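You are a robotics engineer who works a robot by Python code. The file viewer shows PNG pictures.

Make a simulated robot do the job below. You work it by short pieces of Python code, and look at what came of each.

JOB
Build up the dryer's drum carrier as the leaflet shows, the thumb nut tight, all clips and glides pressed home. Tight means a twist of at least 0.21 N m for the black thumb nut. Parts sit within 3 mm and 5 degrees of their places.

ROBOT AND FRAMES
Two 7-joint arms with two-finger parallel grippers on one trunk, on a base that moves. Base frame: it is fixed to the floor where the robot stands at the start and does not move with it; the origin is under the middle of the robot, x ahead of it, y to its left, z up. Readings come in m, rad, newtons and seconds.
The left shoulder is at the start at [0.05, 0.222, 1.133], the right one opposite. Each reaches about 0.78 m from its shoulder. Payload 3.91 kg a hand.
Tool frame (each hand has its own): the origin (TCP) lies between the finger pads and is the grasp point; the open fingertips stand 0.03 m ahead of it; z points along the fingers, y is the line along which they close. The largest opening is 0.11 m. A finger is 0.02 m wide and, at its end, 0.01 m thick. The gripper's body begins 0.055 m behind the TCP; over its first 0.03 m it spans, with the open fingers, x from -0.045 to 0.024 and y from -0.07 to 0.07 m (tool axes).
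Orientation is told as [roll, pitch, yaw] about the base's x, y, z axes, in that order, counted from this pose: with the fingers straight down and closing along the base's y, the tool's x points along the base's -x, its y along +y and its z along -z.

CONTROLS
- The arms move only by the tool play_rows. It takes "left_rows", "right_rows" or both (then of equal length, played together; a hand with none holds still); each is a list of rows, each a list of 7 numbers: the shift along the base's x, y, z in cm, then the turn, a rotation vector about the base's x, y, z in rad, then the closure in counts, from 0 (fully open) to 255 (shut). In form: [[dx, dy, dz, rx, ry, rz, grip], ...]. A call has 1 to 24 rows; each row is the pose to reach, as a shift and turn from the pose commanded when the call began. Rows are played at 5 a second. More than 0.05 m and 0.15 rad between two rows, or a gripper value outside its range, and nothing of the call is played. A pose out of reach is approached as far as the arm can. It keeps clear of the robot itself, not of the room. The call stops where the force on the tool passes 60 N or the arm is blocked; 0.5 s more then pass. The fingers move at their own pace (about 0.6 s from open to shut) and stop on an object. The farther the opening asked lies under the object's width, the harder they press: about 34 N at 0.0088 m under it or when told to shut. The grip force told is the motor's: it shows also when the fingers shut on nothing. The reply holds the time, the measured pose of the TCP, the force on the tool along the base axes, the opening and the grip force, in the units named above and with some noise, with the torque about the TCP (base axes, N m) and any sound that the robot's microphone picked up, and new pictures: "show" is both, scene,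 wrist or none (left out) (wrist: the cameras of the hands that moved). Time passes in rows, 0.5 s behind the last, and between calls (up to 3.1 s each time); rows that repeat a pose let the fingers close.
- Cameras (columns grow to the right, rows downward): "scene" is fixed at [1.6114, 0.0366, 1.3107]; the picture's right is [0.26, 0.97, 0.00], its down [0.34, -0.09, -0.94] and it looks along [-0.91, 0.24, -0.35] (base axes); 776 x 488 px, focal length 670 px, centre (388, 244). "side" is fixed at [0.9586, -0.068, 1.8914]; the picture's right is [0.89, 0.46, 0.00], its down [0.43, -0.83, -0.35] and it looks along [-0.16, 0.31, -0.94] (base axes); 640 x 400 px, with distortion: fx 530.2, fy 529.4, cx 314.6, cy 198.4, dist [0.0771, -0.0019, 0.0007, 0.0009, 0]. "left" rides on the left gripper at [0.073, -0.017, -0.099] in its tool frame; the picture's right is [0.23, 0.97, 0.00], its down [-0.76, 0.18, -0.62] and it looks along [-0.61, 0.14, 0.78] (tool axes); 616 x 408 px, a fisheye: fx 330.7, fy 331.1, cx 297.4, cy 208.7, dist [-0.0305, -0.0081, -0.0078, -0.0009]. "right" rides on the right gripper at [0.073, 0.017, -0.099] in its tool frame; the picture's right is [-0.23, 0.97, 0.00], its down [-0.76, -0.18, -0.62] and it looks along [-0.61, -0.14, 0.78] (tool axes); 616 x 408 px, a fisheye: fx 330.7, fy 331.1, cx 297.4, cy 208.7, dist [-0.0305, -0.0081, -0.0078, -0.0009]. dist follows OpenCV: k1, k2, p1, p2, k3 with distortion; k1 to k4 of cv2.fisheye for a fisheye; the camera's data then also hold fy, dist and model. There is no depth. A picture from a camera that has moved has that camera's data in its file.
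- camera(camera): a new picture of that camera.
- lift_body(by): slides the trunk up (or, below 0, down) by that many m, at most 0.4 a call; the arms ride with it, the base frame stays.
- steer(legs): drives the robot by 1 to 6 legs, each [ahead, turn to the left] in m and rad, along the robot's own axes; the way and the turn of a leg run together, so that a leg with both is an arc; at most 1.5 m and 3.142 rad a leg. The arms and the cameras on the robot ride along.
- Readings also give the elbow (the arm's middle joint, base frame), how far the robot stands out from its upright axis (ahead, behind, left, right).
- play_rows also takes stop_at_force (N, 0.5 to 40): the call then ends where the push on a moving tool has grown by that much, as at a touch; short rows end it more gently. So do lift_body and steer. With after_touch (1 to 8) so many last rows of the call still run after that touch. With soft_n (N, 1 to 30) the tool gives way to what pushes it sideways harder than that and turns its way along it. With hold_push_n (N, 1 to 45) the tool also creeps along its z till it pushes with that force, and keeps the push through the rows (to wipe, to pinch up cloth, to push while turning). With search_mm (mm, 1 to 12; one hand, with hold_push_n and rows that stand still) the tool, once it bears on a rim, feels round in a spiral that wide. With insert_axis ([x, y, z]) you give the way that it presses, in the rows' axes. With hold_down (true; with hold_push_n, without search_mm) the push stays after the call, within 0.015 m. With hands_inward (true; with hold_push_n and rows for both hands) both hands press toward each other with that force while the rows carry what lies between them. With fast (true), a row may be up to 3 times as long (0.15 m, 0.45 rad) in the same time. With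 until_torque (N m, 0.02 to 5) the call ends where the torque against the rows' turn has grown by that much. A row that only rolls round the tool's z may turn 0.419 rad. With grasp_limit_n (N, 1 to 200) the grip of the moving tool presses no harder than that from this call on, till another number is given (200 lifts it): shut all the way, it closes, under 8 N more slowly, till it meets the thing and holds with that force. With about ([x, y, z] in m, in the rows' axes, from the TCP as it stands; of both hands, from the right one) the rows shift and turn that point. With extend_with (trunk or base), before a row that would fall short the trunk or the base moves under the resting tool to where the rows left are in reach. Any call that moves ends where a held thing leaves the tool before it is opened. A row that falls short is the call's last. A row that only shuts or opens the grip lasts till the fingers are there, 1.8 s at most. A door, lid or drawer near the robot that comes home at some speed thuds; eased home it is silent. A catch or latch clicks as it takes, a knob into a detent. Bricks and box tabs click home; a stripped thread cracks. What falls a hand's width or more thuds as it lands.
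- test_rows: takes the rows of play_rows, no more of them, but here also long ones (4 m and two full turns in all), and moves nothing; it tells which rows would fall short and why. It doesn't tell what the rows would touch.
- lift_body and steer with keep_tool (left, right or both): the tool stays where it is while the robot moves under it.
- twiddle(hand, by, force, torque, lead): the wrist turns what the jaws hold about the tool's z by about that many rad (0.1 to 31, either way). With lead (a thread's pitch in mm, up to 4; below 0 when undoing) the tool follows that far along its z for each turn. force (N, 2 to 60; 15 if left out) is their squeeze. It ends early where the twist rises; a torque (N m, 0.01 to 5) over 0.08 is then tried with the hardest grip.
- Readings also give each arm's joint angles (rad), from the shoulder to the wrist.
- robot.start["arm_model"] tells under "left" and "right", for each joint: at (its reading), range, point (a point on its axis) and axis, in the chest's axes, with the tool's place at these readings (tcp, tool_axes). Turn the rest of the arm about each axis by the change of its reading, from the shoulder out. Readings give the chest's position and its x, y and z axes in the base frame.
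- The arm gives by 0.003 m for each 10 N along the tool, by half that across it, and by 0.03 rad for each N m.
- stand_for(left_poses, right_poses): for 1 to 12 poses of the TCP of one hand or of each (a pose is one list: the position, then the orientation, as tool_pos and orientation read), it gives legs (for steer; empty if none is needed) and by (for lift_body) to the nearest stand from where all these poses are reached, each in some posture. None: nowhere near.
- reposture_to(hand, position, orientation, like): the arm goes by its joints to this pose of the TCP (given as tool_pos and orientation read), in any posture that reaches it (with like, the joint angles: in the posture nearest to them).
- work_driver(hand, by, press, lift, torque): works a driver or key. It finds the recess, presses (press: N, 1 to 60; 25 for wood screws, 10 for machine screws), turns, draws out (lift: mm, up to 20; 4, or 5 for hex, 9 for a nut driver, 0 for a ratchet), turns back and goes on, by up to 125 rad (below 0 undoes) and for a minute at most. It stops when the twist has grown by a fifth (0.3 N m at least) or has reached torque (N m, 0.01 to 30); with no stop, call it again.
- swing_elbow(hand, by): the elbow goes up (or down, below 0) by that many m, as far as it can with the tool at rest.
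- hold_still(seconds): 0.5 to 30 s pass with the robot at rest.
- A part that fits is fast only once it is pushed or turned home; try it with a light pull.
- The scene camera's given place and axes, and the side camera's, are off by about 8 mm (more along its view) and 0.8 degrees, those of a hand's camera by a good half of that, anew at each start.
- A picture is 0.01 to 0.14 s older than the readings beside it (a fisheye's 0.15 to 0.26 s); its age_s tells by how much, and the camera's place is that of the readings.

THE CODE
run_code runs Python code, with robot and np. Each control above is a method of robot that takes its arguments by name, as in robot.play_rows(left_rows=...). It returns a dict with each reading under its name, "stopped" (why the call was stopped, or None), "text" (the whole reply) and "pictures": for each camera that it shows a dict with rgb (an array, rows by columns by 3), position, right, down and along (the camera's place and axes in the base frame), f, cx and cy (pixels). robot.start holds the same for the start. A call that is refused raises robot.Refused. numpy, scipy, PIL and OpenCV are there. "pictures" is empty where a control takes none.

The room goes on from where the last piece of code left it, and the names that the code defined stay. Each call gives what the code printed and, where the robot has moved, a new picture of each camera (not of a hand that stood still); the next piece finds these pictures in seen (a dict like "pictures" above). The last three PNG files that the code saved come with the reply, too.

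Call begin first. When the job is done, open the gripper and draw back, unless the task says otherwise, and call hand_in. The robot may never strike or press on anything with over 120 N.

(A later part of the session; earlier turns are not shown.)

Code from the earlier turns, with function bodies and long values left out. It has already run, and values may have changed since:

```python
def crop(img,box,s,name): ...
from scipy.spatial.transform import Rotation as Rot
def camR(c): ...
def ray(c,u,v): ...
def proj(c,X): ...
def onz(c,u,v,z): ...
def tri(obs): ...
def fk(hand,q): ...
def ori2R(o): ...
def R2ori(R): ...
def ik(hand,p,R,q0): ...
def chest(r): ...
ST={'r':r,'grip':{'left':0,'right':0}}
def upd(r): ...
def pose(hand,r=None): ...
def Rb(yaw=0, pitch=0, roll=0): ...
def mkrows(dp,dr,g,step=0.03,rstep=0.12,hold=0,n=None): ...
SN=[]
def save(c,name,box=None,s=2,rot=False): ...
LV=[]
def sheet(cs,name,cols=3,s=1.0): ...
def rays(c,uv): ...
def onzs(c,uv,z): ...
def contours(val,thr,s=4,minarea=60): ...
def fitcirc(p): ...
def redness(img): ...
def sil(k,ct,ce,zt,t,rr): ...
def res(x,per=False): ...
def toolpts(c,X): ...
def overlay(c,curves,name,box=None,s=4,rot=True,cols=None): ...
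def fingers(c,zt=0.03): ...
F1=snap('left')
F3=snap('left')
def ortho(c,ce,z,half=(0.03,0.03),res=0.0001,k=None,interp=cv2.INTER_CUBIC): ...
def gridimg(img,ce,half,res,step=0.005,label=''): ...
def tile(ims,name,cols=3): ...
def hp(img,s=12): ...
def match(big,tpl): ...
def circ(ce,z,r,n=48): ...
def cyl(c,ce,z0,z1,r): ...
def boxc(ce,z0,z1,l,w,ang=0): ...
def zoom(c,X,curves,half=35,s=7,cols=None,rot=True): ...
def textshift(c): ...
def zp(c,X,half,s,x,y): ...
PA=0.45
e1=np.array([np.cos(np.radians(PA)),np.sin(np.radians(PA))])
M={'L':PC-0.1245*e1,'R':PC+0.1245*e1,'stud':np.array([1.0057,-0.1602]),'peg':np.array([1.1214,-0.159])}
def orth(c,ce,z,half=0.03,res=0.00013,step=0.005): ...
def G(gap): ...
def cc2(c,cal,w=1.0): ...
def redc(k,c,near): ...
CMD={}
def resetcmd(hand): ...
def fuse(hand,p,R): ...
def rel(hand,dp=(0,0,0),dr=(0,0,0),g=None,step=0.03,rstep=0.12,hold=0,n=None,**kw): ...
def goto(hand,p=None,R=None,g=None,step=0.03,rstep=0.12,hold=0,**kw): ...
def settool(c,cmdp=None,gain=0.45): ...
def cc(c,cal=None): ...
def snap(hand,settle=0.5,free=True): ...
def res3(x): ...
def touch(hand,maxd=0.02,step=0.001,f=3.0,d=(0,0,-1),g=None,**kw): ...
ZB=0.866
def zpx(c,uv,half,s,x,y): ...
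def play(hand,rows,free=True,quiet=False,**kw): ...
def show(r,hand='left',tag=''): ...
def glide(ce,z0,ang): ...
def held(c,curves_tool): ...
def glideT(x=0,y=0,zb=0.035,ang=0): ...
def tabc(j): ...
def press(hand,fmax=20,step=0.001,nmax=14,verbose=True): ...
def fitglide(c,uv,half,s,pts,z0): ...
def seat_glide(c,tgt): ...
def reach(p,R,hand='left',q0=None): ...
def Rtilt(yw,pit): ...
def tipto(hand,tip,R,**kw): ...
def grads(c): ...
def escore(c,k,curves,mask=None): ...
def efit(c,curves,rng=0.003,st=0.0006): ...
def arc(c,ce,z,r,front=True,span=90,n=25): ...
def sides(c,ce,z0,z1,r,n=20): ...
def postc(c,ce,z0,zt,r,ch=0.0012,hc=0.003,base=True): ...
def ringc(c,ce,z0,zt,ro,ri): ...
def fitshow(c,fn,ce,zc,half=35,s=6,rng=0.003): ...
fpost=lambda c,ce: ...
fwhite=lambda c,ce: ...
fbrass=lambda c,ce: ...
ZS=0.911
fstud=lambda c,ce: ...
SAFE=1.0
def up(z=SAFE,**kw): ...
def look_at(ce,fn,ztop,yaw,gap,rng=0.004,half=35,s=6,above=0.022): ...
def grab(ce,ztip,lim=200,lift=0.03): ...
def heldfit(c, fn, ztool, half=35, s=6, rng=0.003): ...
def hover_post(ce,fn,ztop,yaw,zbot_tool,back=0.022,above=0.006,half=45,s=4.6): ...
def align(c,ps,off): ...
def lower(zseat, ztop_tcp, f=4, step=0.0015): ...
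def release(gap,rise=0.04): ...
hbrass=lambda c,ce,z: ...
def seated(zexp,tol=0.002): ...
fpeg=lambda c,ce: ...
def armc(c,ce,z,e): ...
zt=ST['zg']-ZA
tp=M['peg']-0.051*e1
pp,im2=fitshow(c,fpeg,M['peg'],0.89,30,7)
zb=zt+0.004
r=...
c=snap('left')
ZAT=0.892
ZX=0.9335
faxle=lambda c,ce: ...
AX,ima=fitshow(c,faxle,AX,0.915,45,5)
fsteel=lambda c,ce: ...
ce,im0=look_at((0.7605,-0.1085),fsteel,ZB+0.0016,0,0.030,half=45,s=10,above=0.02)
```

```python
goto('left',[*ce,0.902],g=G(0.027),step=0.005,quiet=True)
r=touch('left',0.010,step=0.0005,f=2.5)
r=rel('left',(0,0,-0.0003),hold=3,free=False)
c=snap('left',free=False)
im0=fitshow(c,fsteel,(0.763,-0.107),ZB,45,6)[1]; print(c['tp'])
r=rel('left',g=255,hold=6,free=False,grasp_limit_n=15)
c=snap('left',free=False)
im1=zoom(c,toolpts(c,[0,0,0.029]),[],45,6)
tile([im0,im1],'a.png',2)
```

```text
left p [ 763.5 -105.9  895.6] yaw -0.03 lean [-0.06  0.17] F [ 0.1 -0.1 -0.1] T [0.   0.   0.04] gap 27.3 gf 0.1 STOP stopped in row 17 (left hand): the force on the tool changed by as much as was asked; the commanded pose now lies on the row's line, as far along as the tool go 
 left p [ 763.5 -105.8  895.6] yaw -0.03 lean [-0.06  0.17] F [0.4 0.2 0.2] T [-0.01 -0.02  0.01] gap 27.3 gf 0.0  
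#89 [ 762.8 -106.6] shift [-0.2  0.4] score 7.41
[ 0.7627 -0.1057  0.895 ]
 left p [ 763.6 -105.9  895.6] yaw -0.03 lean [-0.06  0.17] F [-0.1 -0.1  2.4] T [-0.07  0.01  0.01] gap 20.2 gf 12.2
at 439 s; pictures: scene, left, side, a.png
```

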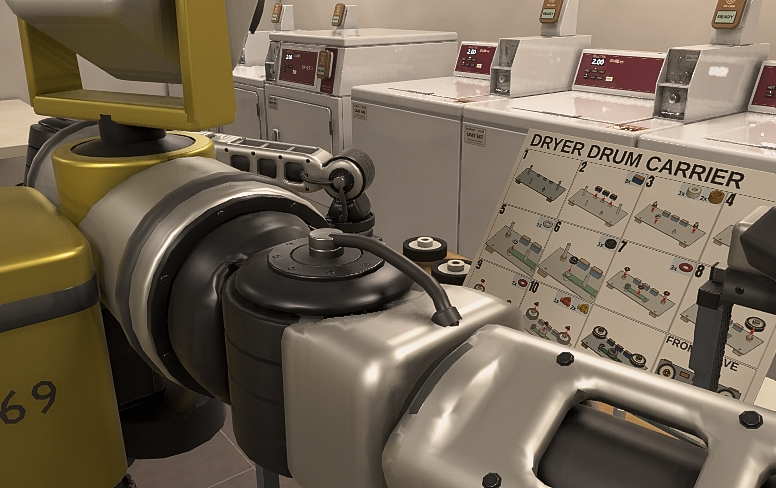

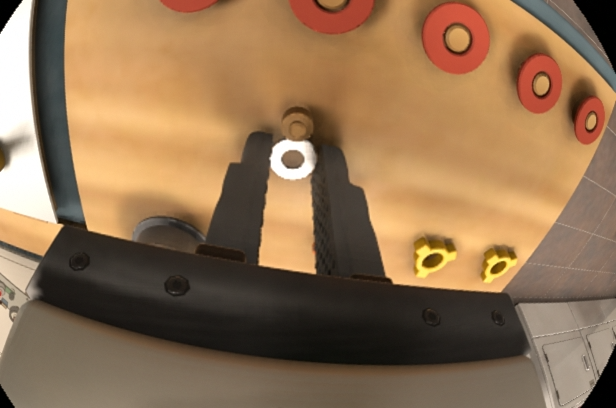

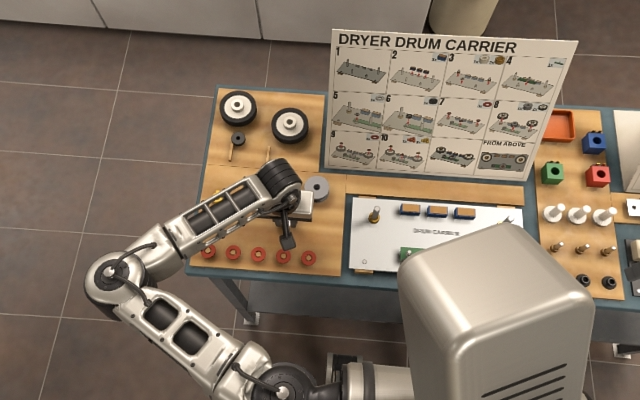

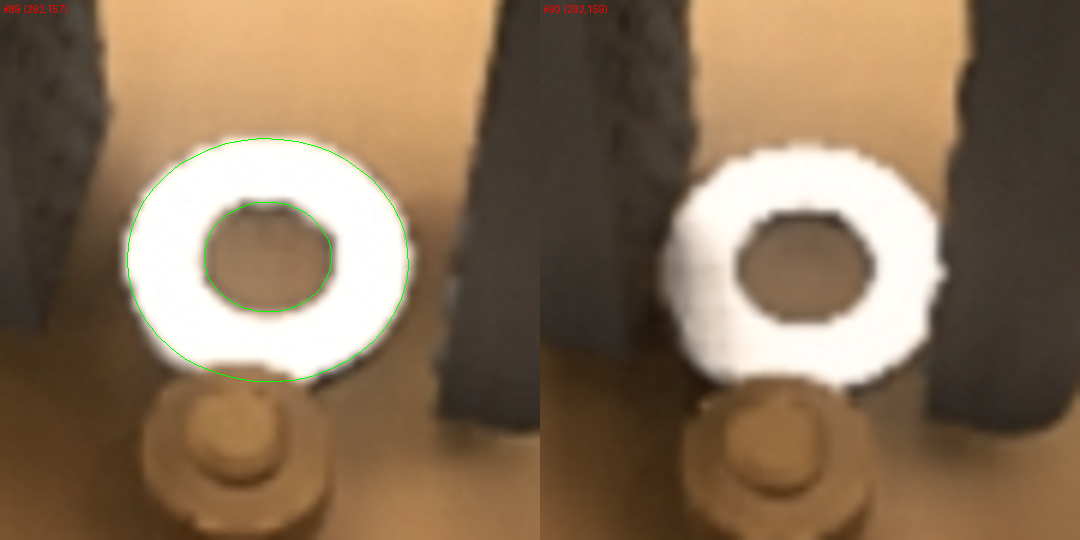

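```python
rel('left',(0,0,0.004),step=0.001,free=False,quiet=True); rel('left',(0,0,0.03),step=0.008)
fstud2=lambda c,ce:postc(c,ce,ZAT,ZS,0.004,0.001,0.002)
zt=0.0282; zb=0.030
c,ps,im2=hover_post(M['stud'],fstud2,ZS,0,zb,half=35,s=6)
off,im1=heldfit(c,lambda c,ce,z:[circ(ce,z,0.0047),arc(c,ce,z,0.0103,True,55),arc(c,ce,z,0.0103,False,55)],zt)
tile([im1,im2],'a.png',3); show(ST['r'])
```

```text
left p [ 764.9 -105.5  930.5] yaw -0.03 lean [-0.06  0.06] F [-0.2 -0.3  0. ] T [-0.01  0.    0.  ] gap 20.1 gf 13.2  
#91 [1006.7 -159.8] shift [0.2 0. ] score 5.48
held offset (tool mm) [ 1.33  0.03 28.2 ] score 5.31
 left p [1004.5 -137.2  946.9] yaw -0.03 lean [-0.06  0.06] F [ 0.4 -0.3 -0.2] T [-0.01  0.01 -0.01] gap 20.1 gf 13.4
at 446 s; pictures: scene, left, side, a.png
```

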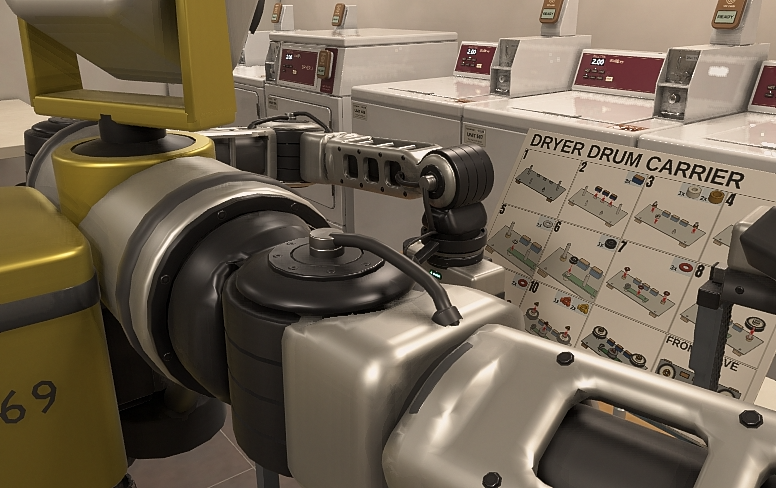

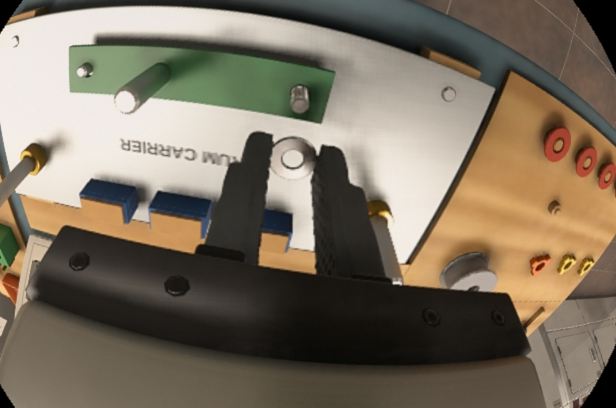

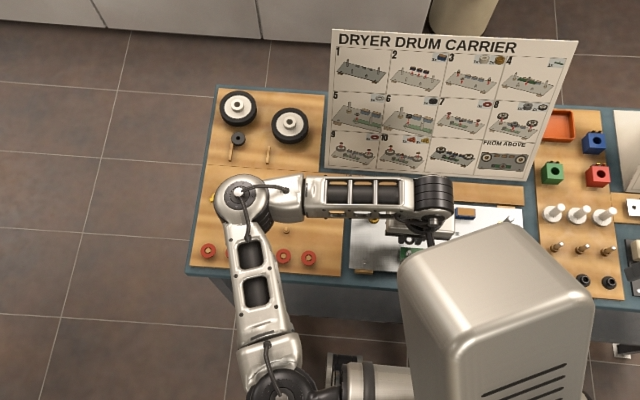

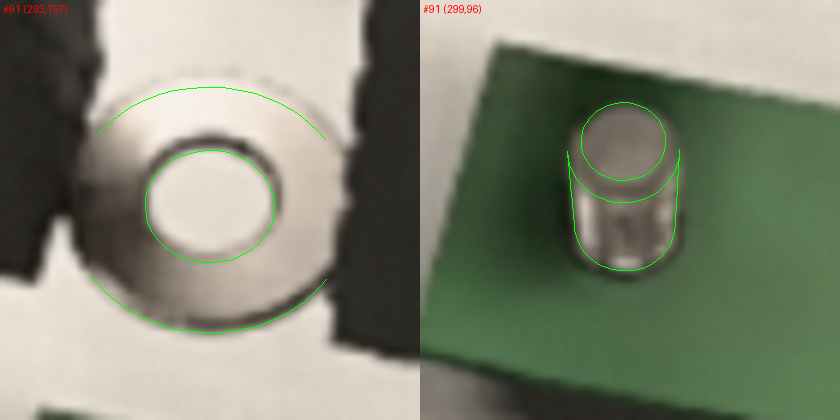

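```python
BIAS=0.0003
def align(c,ps,off):
    X=toolpts(c,np.array(off)-[BIAS,0,0])[0]
    return rel('left',[*(np.array(ps)-X[:2]),0],n=3,quiet=True)
align(c,ps,[0.0004,0,0.029])
r=lower(ZAT+zb,ZS+zb,f=3)
c=snap('left',free=False); im=zoom(c,toolpts(c,[0,0,0.025]),[],45,5)
if seated(ZAT+zb):
    release(0.030,0.03)
    c=snap('left'); im1=zoom(c,[*M['stud'],0.895],[],45,5)
    fnut=lambda c,ce:[circ(ce,ZB+0.012,0.0145),circ(ce,ZB+0.012,0.0042)]
    ce,im0=look_at((0.6485,0.0745),fnut,ZB+0.012,25,0.04,half=45,s=8,rng=0.005)
    tile([im,im1],'a.png',2); im0.save('b.png')
```

```text
left p [1008.1 -159.9  935.3] yaw -0.03 lean [-0.06  0.06] F [ 0.  -0.4 -0.4] T [-0.04 -0.01 -0.01] gap 20.1 gf 13.1  
 left p [1007.8 -159.   927.6] yaw -0.03 lean [-0.06  0.06] F [ 0.4 -0.6  0.1] T [0. 0. 0.] gap 20.1 gf 13.2  
 left p [1007.7 -161.8  924. ] yaw -0.03 lean [-0.06  0.06] F [-0.2  0.7  1.9] T [-0.02 -0.01  0.  ] gap 20.1 gf 13.7 STOP stopped in row 8 (left hand): the force on the tool changed by as much as was asked; the commanded pose now lies on the row's line, as far along as the tool got 
z 924.0 expected 922.0
at 455 s; pictures: scene, left, side
```

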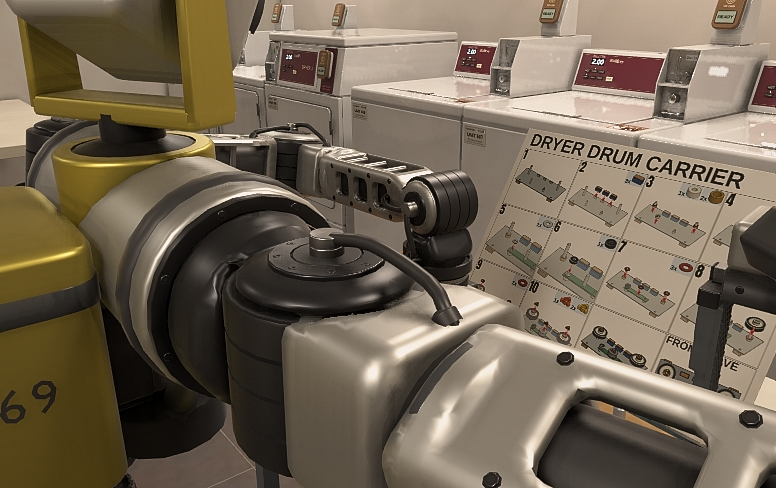

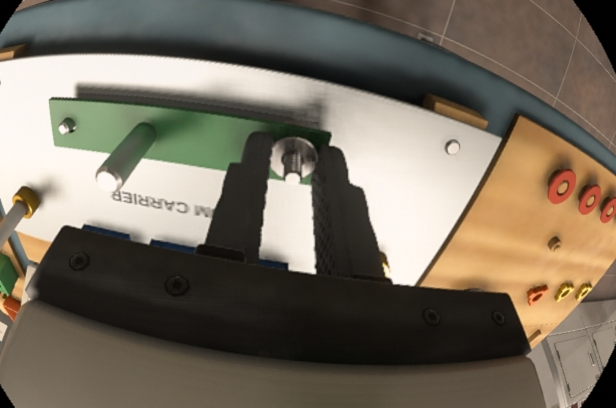

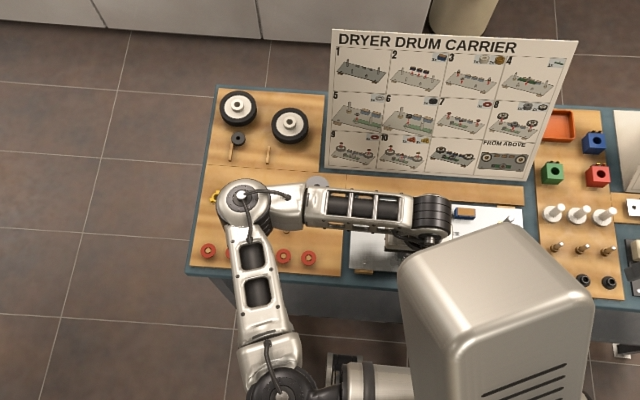

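```python
print(c['meas'])
rel('left',(0,0,0.001),n=2,free=False)
release(0.030,0.03)
c=snap('left'); im1=zoom(c,[*M['stud'],0.895],[circ(M['stud'],ZAT+0.0018,0.0104)],45,6)
fnut=lambda c,ce:[circ(ce,ZB+0.012,0.0145),circ(ce,ZB+0.012,0.0042)]
ce,im0=look_at((0.6485,0.0745),fnut,ZB+0.012,25,0.04,half=45,s=8,rng=0.005)
tile([im1,im0],'a.png',2)
```

```text
[ 1.0073 -0.1608  0.923 ]
 left p [1007.  -159.8  924.9] yaw -0.03 lean [-0.06  0.06] F [-0.1  0.3 -0.3] T [ 0.02 -0.02  0.01] gap 20.1 gf 14.0  
#94 [641.1  70.2] shift [-7.4 -4.3] score 5.24
at 464 s; pictures: scene, left, side, a.png
```

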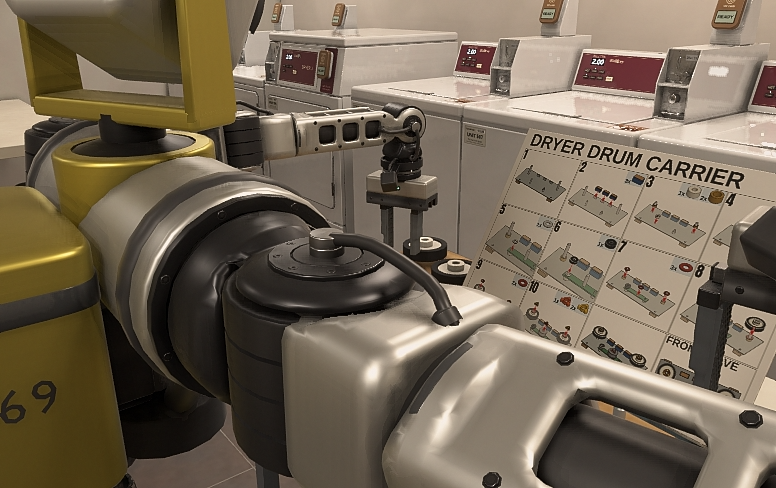

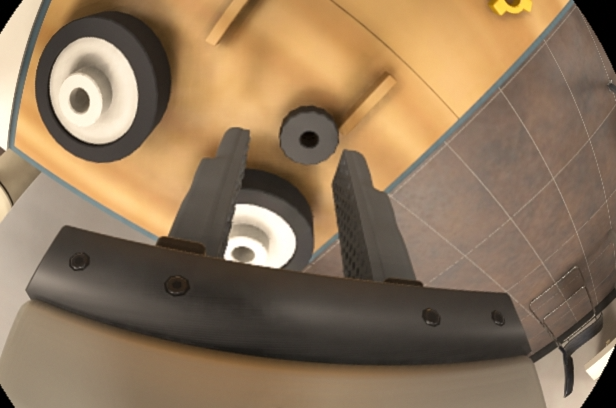

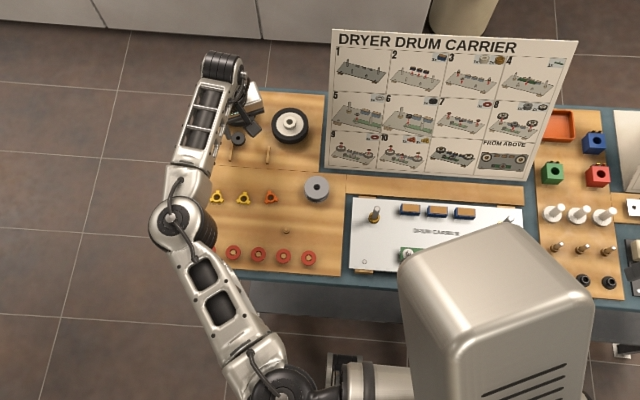

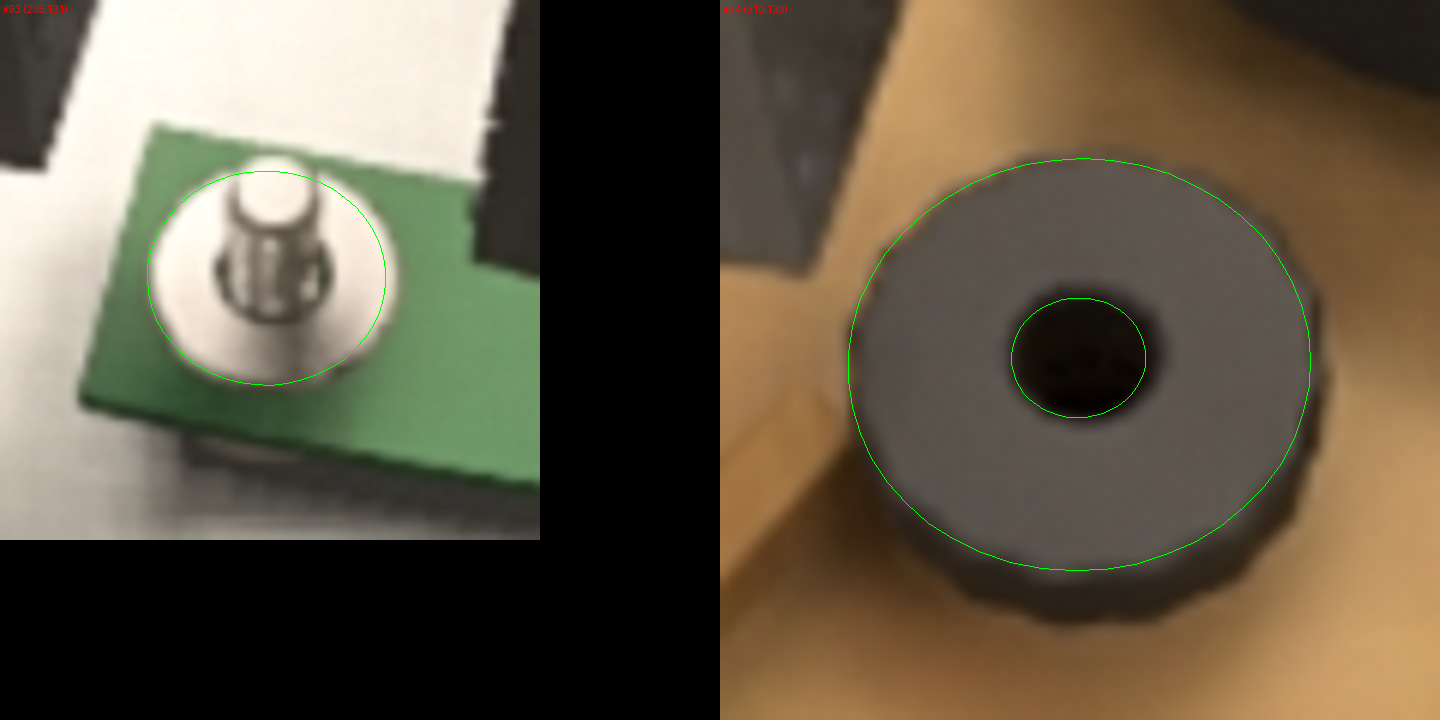

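```python
vs=[SN[94],SN[82],SN[65],F1,F3]
for z in (0.876,0.879,0.882,0.885):
    out=[]
    for c_ in vs:
        g0=onz(cc(SN[94]),308.7,138.5,z)[:2]
        d,sc=efit(c_,[circ(g0,z,0.0045),circ(g0,z,0.0148)],0.005,0.001); out.append((g0+d)*1e3)
    out=np.array(out); print(z,out.mean(0).round(1),out.std(0).round(2),out.round(1).tolist())
tile([orth(c_,(0.64,0.072),0.876,0.04,0.00017,0.01) for c_ in (SN[94],SN[82],SN[65])],'a.png',3)
tile([zoom(c_,[0.641,0.071,0.872],[],28,8) for c_ in (LV[2],F1,SN[82])],'b.png',3)
```

```text
0.876 [641.2  71.2] [0.97 0.96] [[640.5, 71.0], [642.3, 72.0], [642.4, 69.8], [640.5, 72.4], [640.1, 70.6]]
0.879 [641.7  70.5] [0.3  0.45] [[641.7, 70.1], [641.8, 70.8], [641.2, 70.1], [642.0, 71.3], [642.0, 70.3]]
0.882 [642.3  69.8] [1.42 0.47] [[642.9, 69.1], [641.3, 69.4], [640.0, 70.3], [643.4, 70.0], [643.9, 70.2]]
0.885 [642.8  69.1] [2.72 1.09] [[643.9, 68.1], [640.7, 67.9], [638.5, 70.7], [644.9, 68.8], [645.8, 70.1]]
at 464 s; pictures: a.png, b.png
```

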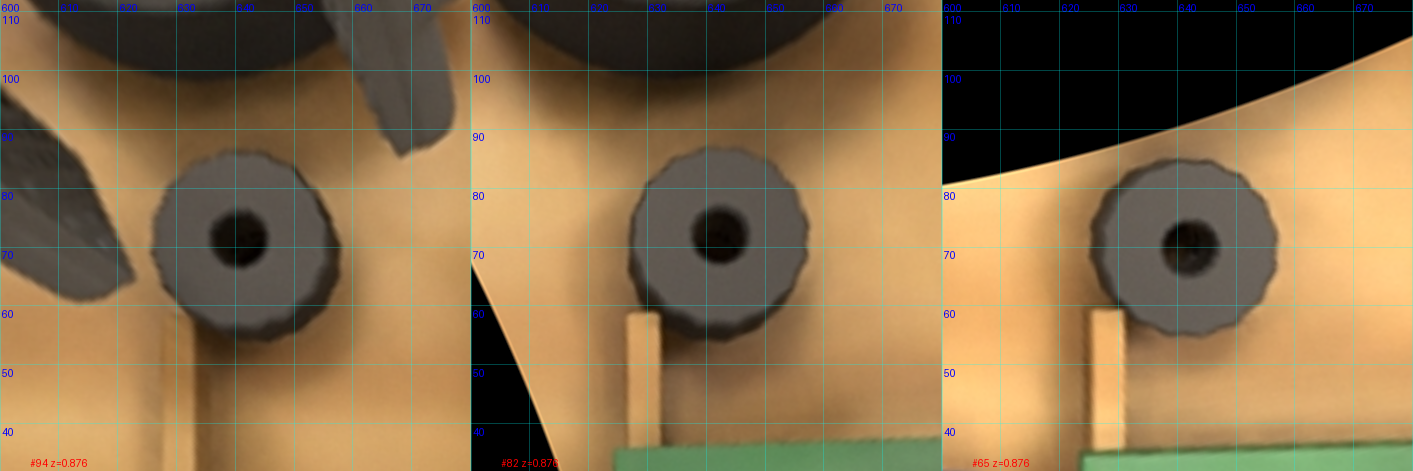

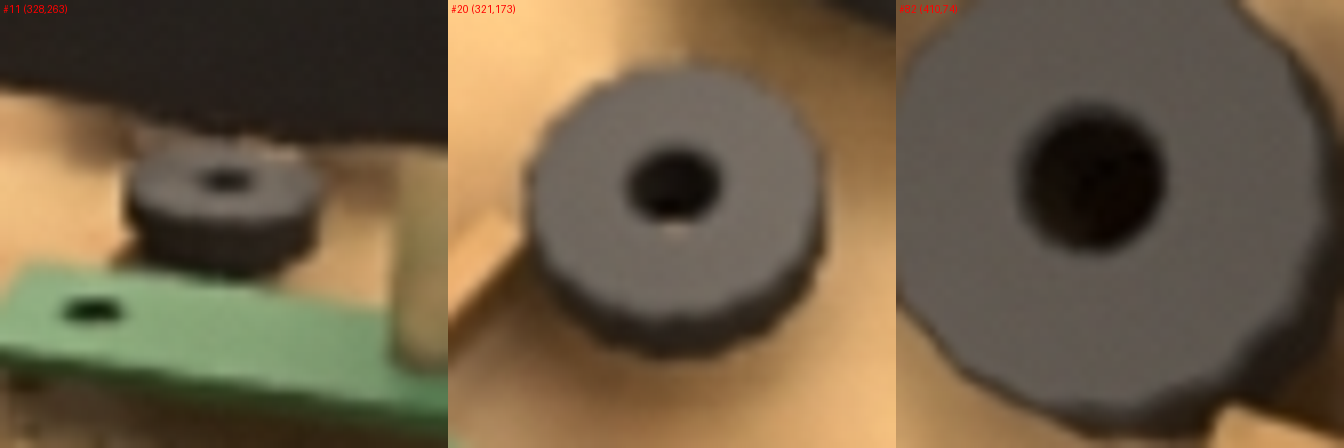

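```python
ZN=0.8786
fnut=lambda c,ce:[circ(ce,ZN,0.0147),circ(ce,ZN,0.0046)]
goto('left',[0.6417,0.0706,0.96],Rb(95),quiet=True)
goto('left',[0.6417,0.0706,0.95],Rb(165),g=G(0.038),quiet=True)
goto('left',[0.6417,0.0706,0.925],step=0.01,quiet=True)
c=snap('left'); ce,im0=fitshow(c,fnut,(0.6417,0.0706),ZN,42,5); ce=ce-c['tp'][:2]+c['cmd'][:2]
grab(ce,ZB+0.002)
zt=ST['zg']-ZN; zb=ST['zg']-ZB
up(); goto('left',[0.72,-0.06,SAFE],quiet=True)
fstud3=lambda c,ce:postc(c,ce,ZAT+0.002,ZS,0.004,0.001,0.002)+[circ(ce,ZAT+0.0018,0.0104)]
c,ps,im2=hover_post(M['stud'],fstud3,ZS,180,zb,back=0.028,half=35,s=6)
off,im1=heldfit(c,lambda c,ce,z:[circ(ce,z,0.0046),arc(c,ce,z,0.0147,True,55),arc(c,ce,z,0.0147,False,45)],zt,42,5)
tile([im0,im1,im2],'a.png',3); print(ST['r']['text'])
```

```text
#95 [642.   70.6] shift [0.3 0. ] score 5.09
 left p [641.9  72.4 897.7] yaw 164.65 lean [0.07 0.04] F [-0.2 -0.   0. ] T [ 0.01 -0.04 -0.01] gap 28.3 gf 34.2  
 left p [642.7  71.1 940.2] yaw 164.77 lean [0.07 0.04] F [-0.3 -0.1  0. ] T [0.01 0.01 0.02] gap 28.3 gf 33.9  
#96 [1007.3 -160.4] shift [ 0.8 -0.6] score 4.53
held offset (tool mm) [-0.23  0.23 19.38] score 4.71
time: 483.3
left_tool_pos: [1.0, 0.2192, 0.9495]
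left_orientation: [-0.004, -0.001, -1.169]
left_force: [-0.1, -0.4, 0.4]
left_mean force: [0.15, 0.25, -0.37]
left_torque: [0.01, 0.0, -0.02]
left_finger_gap: 0.0283
left_grip_force: 34.4
left_joint angles: [1.424, 0.38, -1.497, 2.098, -1.677, 1.656, 1.709]
left_elbow: [0.727, 0.1264, 1.1168]
right_tool_pos: [1.3498, 0.3522, 1.0893]
right_orientation: [-0.001, -0.004, 2.144]
right_force: [1.0, -0.1, -0.5]
right_mean force: [-0.24, -0.05, -0.16]
right_torque: [0.02, 0.0, 0.02]
right_finger_gap: 0.1102
right_grip_force: 0.1
right_joint angles: [1.546, 1.478, -1.063, 2.192, -1.279, 1.957, -2.545]
right_elbow: [1.587, 0.234, 1.1657]
trunk travel left (down, up): [-0.396, 0.087]
robot x, y, heading: [1.1457, -0.0557, 1.967]
stands out: [0.412, 0.293, 0.368, 0.581]
chest position: [1.1464, -0.0565, 1.157]
chest axes: [[-0.3893, 0.9211, 0.0], [-0.9211, -0.3893, 0.0], [0.0, 0.0, 1.0]]
stops so far: 1
at 483 s; pictures: scene, left, side, a.png
```

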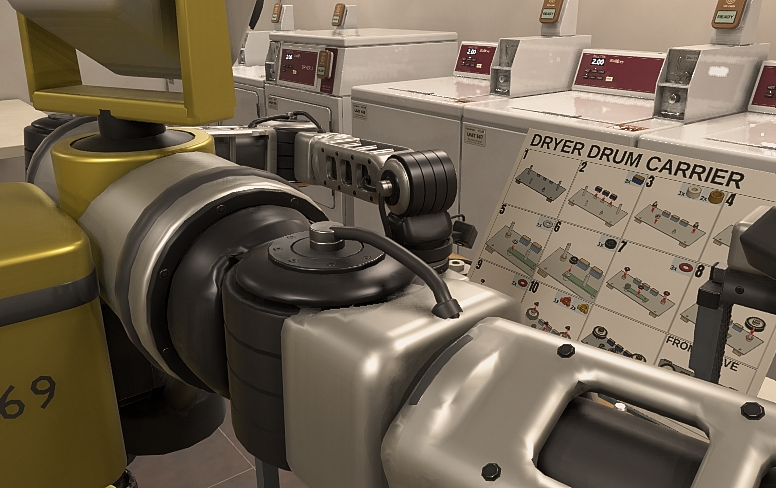

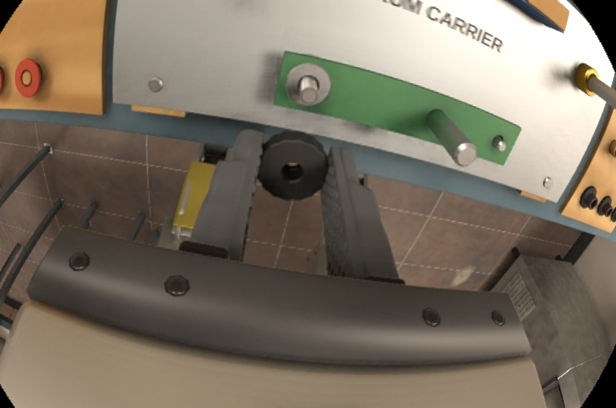

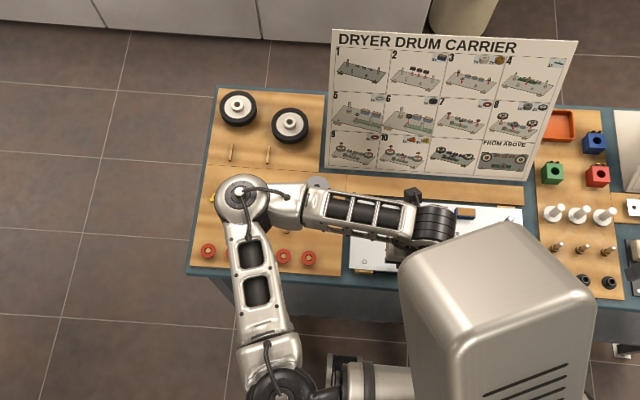

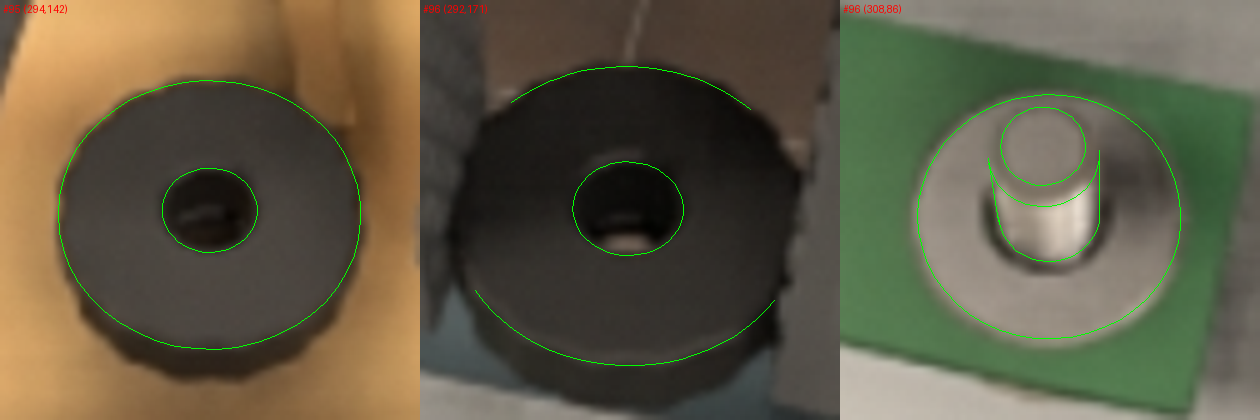

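```python
align(c,ps,off)
r=touch('left',0.016,step=0.0007,f=4)
if not r['stopped']: r=touch('left',0.012,step=0.0007,f=4)
print('stud top at TCP z',ZS+zb,'seat',ZAT+0.0018+zb)
c=snap('left',free=False); show(ST['r']); print(c['meas'],CMD['left']['p'])
zoom(c,toolpts(c,[0,0,0.025]),[],50,7).save('a.png')
```

```text
left p [1007.5 -159.9  933.2] yaw -179.99 lean [-0.23 -0.06] F [-0.2 -0.1  0. ] T [ 0.02  0.   -0.01] gap 28.3 gf 34.1  
 left p [1007.4 -160.1  932.2] yaw -179.99 lean [-0.23  0.06] F [ 0.1  0.4 -0.5] T [-0.02  0.04  0.01] gap 28.3 gf 33.6 STOP stopped in row 6 (left hand): the force on the tool changed by as much as was asked; the commanded pose now lies on the row's line, as far along as the tool got 
stud top at TCP z 0.9429785714285714 seat 0.9257785714285715
 left p [1007.4 -160.1  932.2] yaw -179.99 lean [-0.23  0.06] F [ 0.2 -0.2  0.2] T [ 0.02  0.04 -0.01] gap 28.3 gf 34.5  
[ 1.007  -0.1597  0.9321] [ 1.0073 -0.16    0.9322]
at 491 s; pictures: scene, left, side, a.png
```

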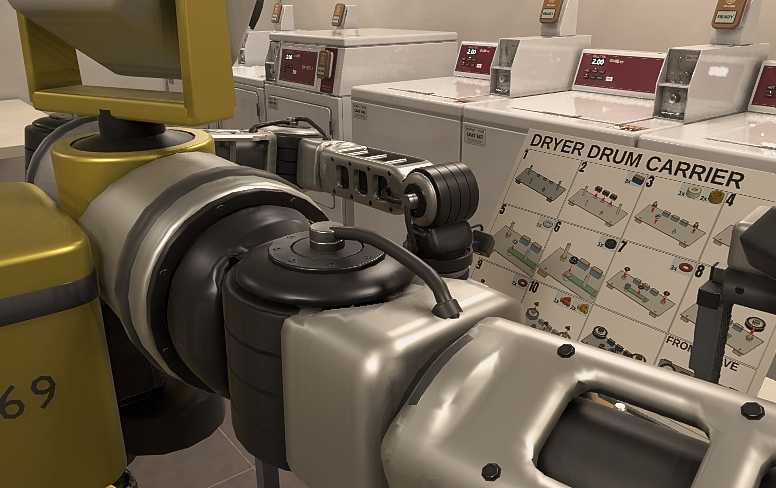

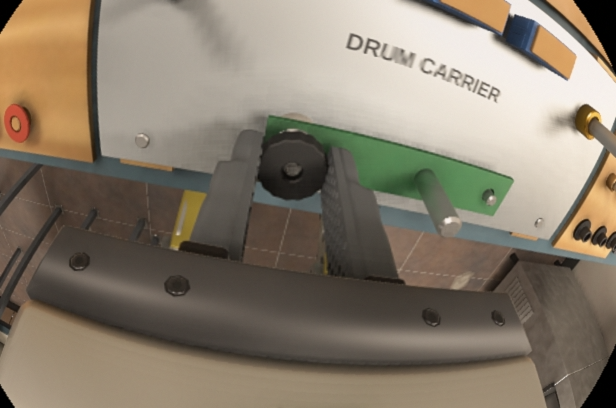

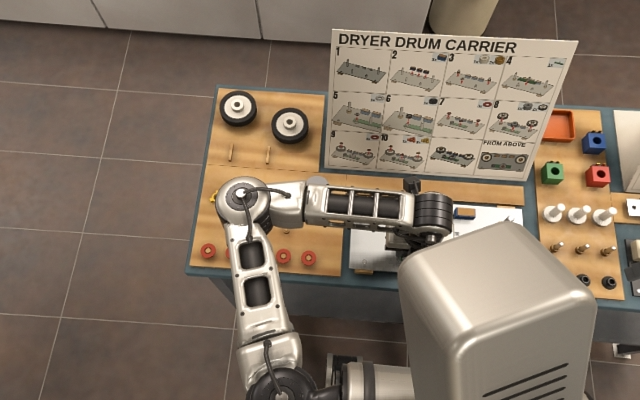

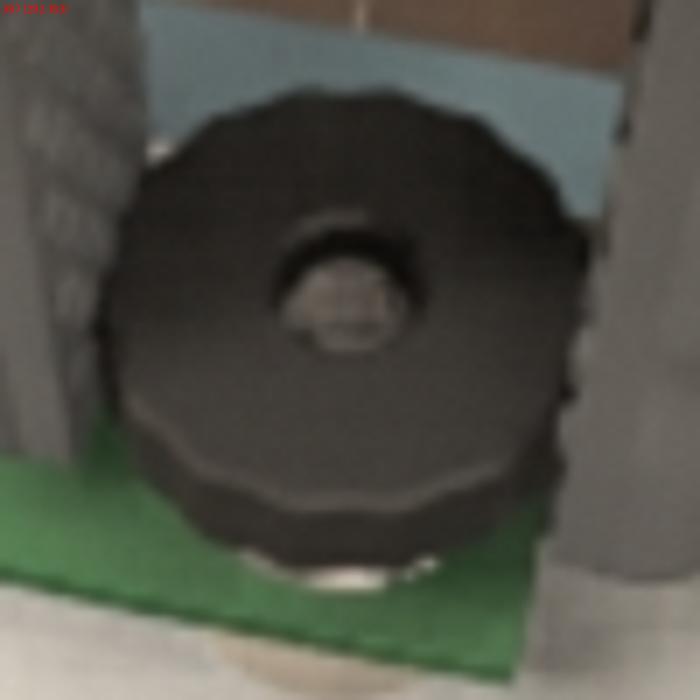

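```python
keepxy=CMD['left']['p'][:2].copy()
r=rel('left',(0,0,0),(0,0,-3.8),n=22,hold_push_n=4,until_torque=0.15,free=False)
print(r['text'])
c=snap('left',free=False); print(c['meas'])
zoom(c,toolpts(c,[0,0,0.025]),[],50,7).save('a.png')
```

```text
left p [1007.5 -160.8  930.9] yaw -37.96 lean [-0.06 -0.17] F [-1.1 -1.9  3.2] T [ 0.01 -0.05  0.01] gap 28.3 gf 33.8  
time: 496.1
left_tool_pos: [0.9907, 0.2439, 0.9309]
left_orientation: [-0.001, 0.003, 1.308]
left_force: [-0.3, -2.2, 3.2]
left_torque: [0.03, -0.04, 0.01]
left_finger_gap: 0.0283
left_grip_force: 33.8
left_joint angles: [1.508, 0.38, -1.632, 1.997, -1.656, 1.518, -2.183]
left_elbow: [0.7261, 0.1269, 1.1366]
right_tool_pos: [1.3498, 0.3518, 1.0895]
right_orientation: [-0.001, -0.004, 2.144]
right_force: [0.2, 0.2, 0.0]
right_torque: [0.01, -0.01, -0.04]
right_finger_gap: 0.1102
right_grip_force: 0.1
right_joint angles: [1.546, 1.478, -1.063, 2.192, -1.279, 1.957, -2.545]
right_elbow: [1.5844, 0.2336, 1.1658]
left joints allow a turn about the tool's z of: [0.698, -5.236]
trunk travel left (down, up): [-0.399, 0.083]
robot x, y, heading: [1.1456, -0.0557, 1.967]
stands out: [0.393, 0.293, 0.368, 0.581]
chest position: [1.1464, -0.0569, 1.1569]
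chest axes: [[-0.3893, 0.9211, 0.0004], [-0.9211, -0.3893, -0.0001], [0.0, -0.0004, 1.0]]
stops so far: 1
[ 1.0072 -0.1611  0.9306]
at 497 s; pictures: scene, left, side, a.png
```

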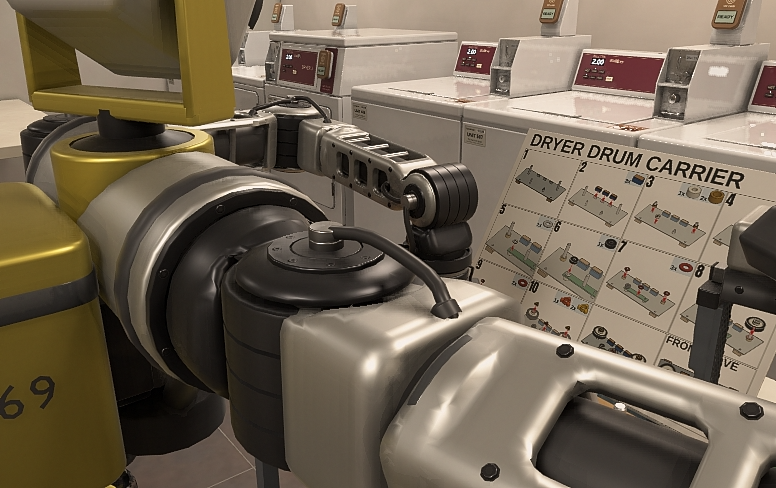

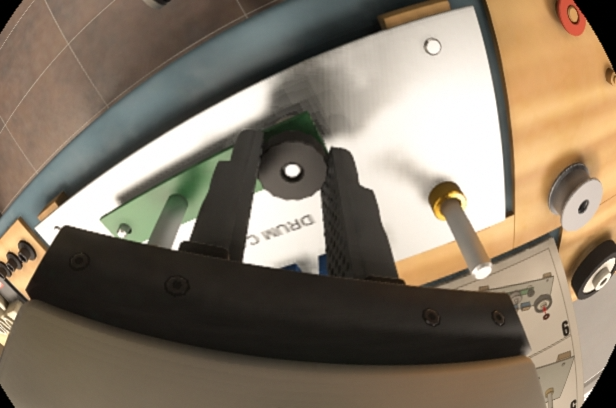

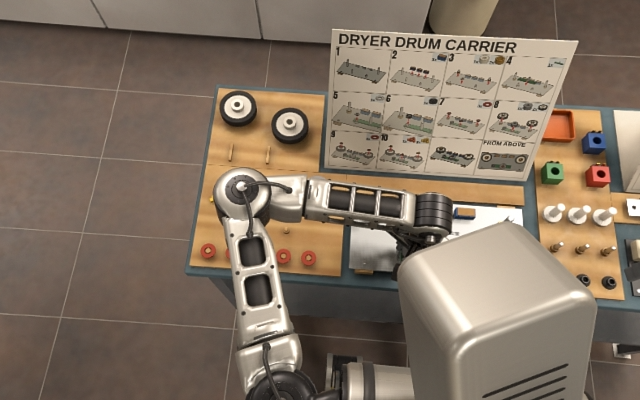

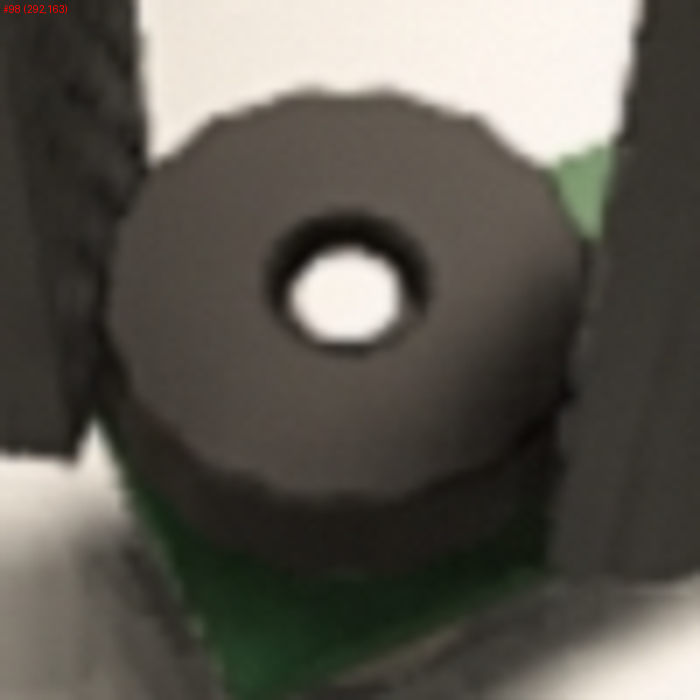

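```python
rel('left',(0,0,0.001),n=2,free=False)
r=upd(robot.twiddle(hand='left',by=12.5,force=15,torque=0.3,lead=1.25)); resetcmd('left'); show(r); print(r['text'][-700:])
c=snap('left',free=False); print(c['meas'])
zoom(c,toolpts(c,[0,0,0.025]),[],50,7).save('a.png')
```

```text
left p [1007.5 -160.8  930.9] yaw -38.01 lean [-0.06 -0.17] F [ 1.9 -4.3  0.1] T [ 0.16 -0.01  0.06] gap 28.3 gf 34.4  
 left p [1007.8 -159.6  929.9] yaw -34.58 lean [-0.78 -0.02] F [ 0.1  0.1 -0.1] T [0.02 0.01 0.01] gap 44.5 gf 0.1  {'fingers rolled': 12.497, 'strokes': 5}
695, 1.583, -2.126]
left_elbow: [0.7328, 0.1268, 1.1238]
right_tool_pos: [1.3498, 0.3522, 1.0893]
right_orientation: [0.0, -0.004, 2.144]
right_force: [-0.6, -0.9, 0.6]
right_mean force: [-0.05, 0.02, 0.09]
right_torque: [0.01, 0.0, -0.01]
right_finger_gap: 0.1102
right_grip_force: 0.1
right_joint angles: [1.546, 1.478, -1.063, 2.192, -1.279, 1.957, -2.545]
right_elbow: [1.5878, 0.2302, 1.1646]
trunk travel left (down, up): [-0.399, 0.084]
robot x, y, heading: [1.1457, -0.0557, 1.967]
stands out: [0.394, 0.293, 0.364, 0.581]
chest position: [1.1464, -0.0565, 1.157]
chest axes: [[-0.3893, 0.9211, 0.0], [-0.9211, -0.3893, 0.0], [0.0, 0.0, 1.0]]
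stops so far: 1
fingers rolled: 12.497
strokes: 5
[ 1.0071 -0.1597  0.9293]
at 543 s; pictures: scene, left, side, a.png
```

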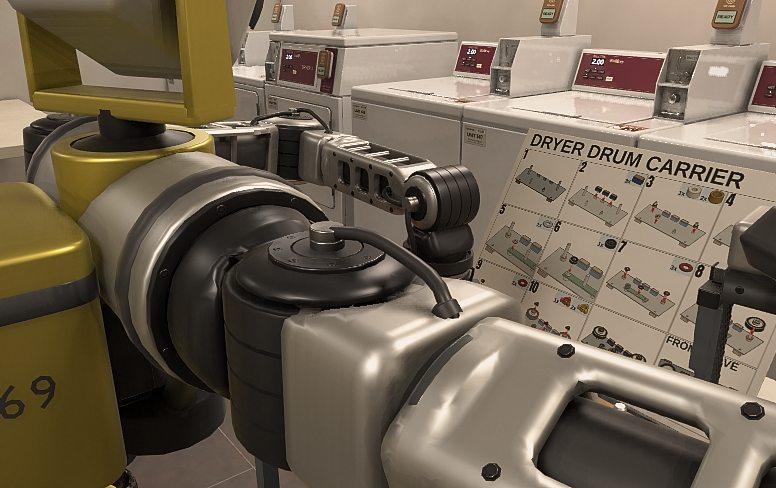

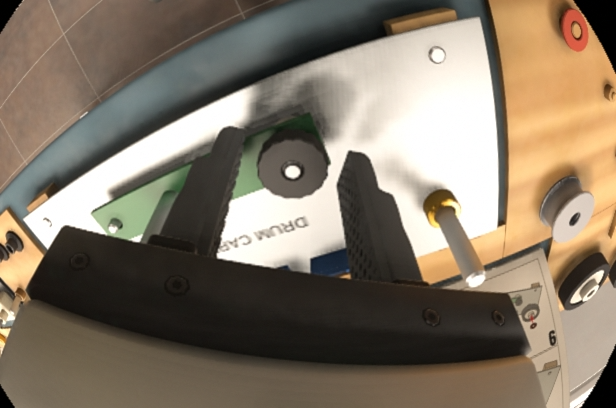

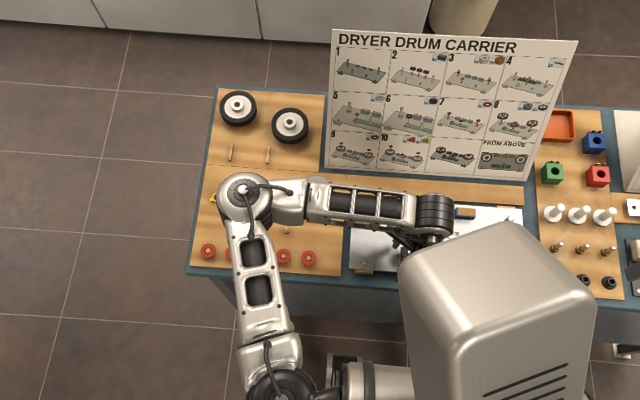

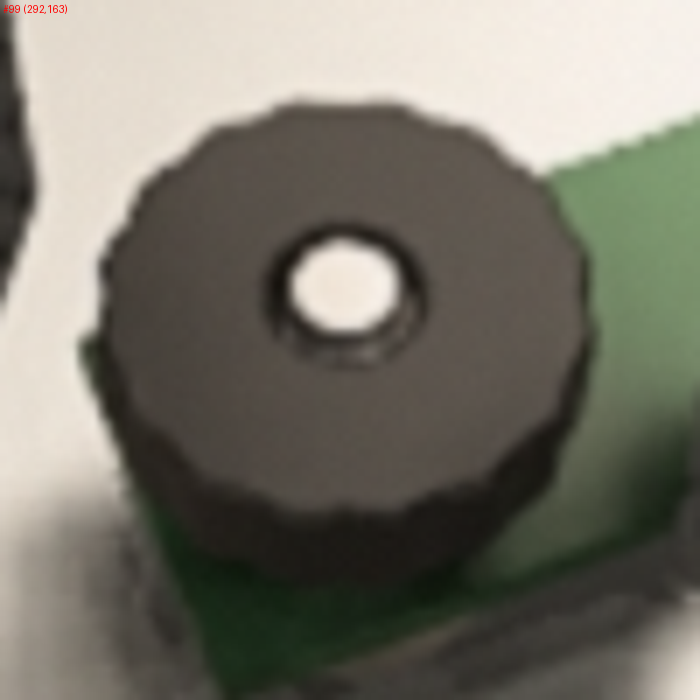

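```python
ST['grip']['left']=G(0.044)
fn2=lambda c,ce:[circ(ce,0.9097,0.0147),circ(ce,0.911,0.003)]
ce,_=fitshow(c,fn2,M['stud'],0.91)
rel('left',[*(ce-c['tp'][:2]),0],Rot.from_matrix(Rb(-34.6)@c['tR'].T).as_rotvec(),n=3)
r=upd(robot.twiddle(hand='left',by=25,force=15,torque=0.3,lead=1.25)); resetcmd('left'); show(r); print(r['text'][-400:])
c=snap('left',free=False); print(c['meas'])
zoom(c,toolpts(c,[0,0,0.025]),[],50,7).save('a.png')
```

```text
#99 [1006.7 -159.7] shift [0.2 0.1] score 6.61
 left p [1007.5 -160.3  928.6] yaw -34.52 lean [0.02 0.13] F [-0.6 -0.7  0.7] T [ 0.01 -0.   -0.01] gap 44.5 gf 0.1  
 left p [1008.2 -159.2  927.4] yaw 0.55 lean [ 0.23 -0.23] F [ 0.1 -0.  -0.2] T [-0.01 -0.01 -0.01] gap 44.0 gf 0.1 STOP the twist at the wrist rose to the torque asked for {'fingers rolled': 8.657, 'strokes': 5}
right_elbow: [1.5878, 0.2302, 1.1646]
trunk travel left (down, up): [-0.399, 0.084]
robot x, y, heading: [1.1457, -0.0557, 1.967]
stands out: [0.394, 0.293, 0.368, 0.581]
chest position: [1.1464, -0.0565, 1.157]
chest axes: [[-0.3893, 0.9211, 0.0], [-0.9211, -0.3893, 0.0], [0.0, 0.0, 1.0]]
stops so far: 1
fingers rolled: 8.657
strokes: 5
stopped: the twist at the wrist rose to the torque asked for
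[ 1.0072 -0.1597  0.927 ]
at 586 s; pictures: scene, left, side, a.png
```

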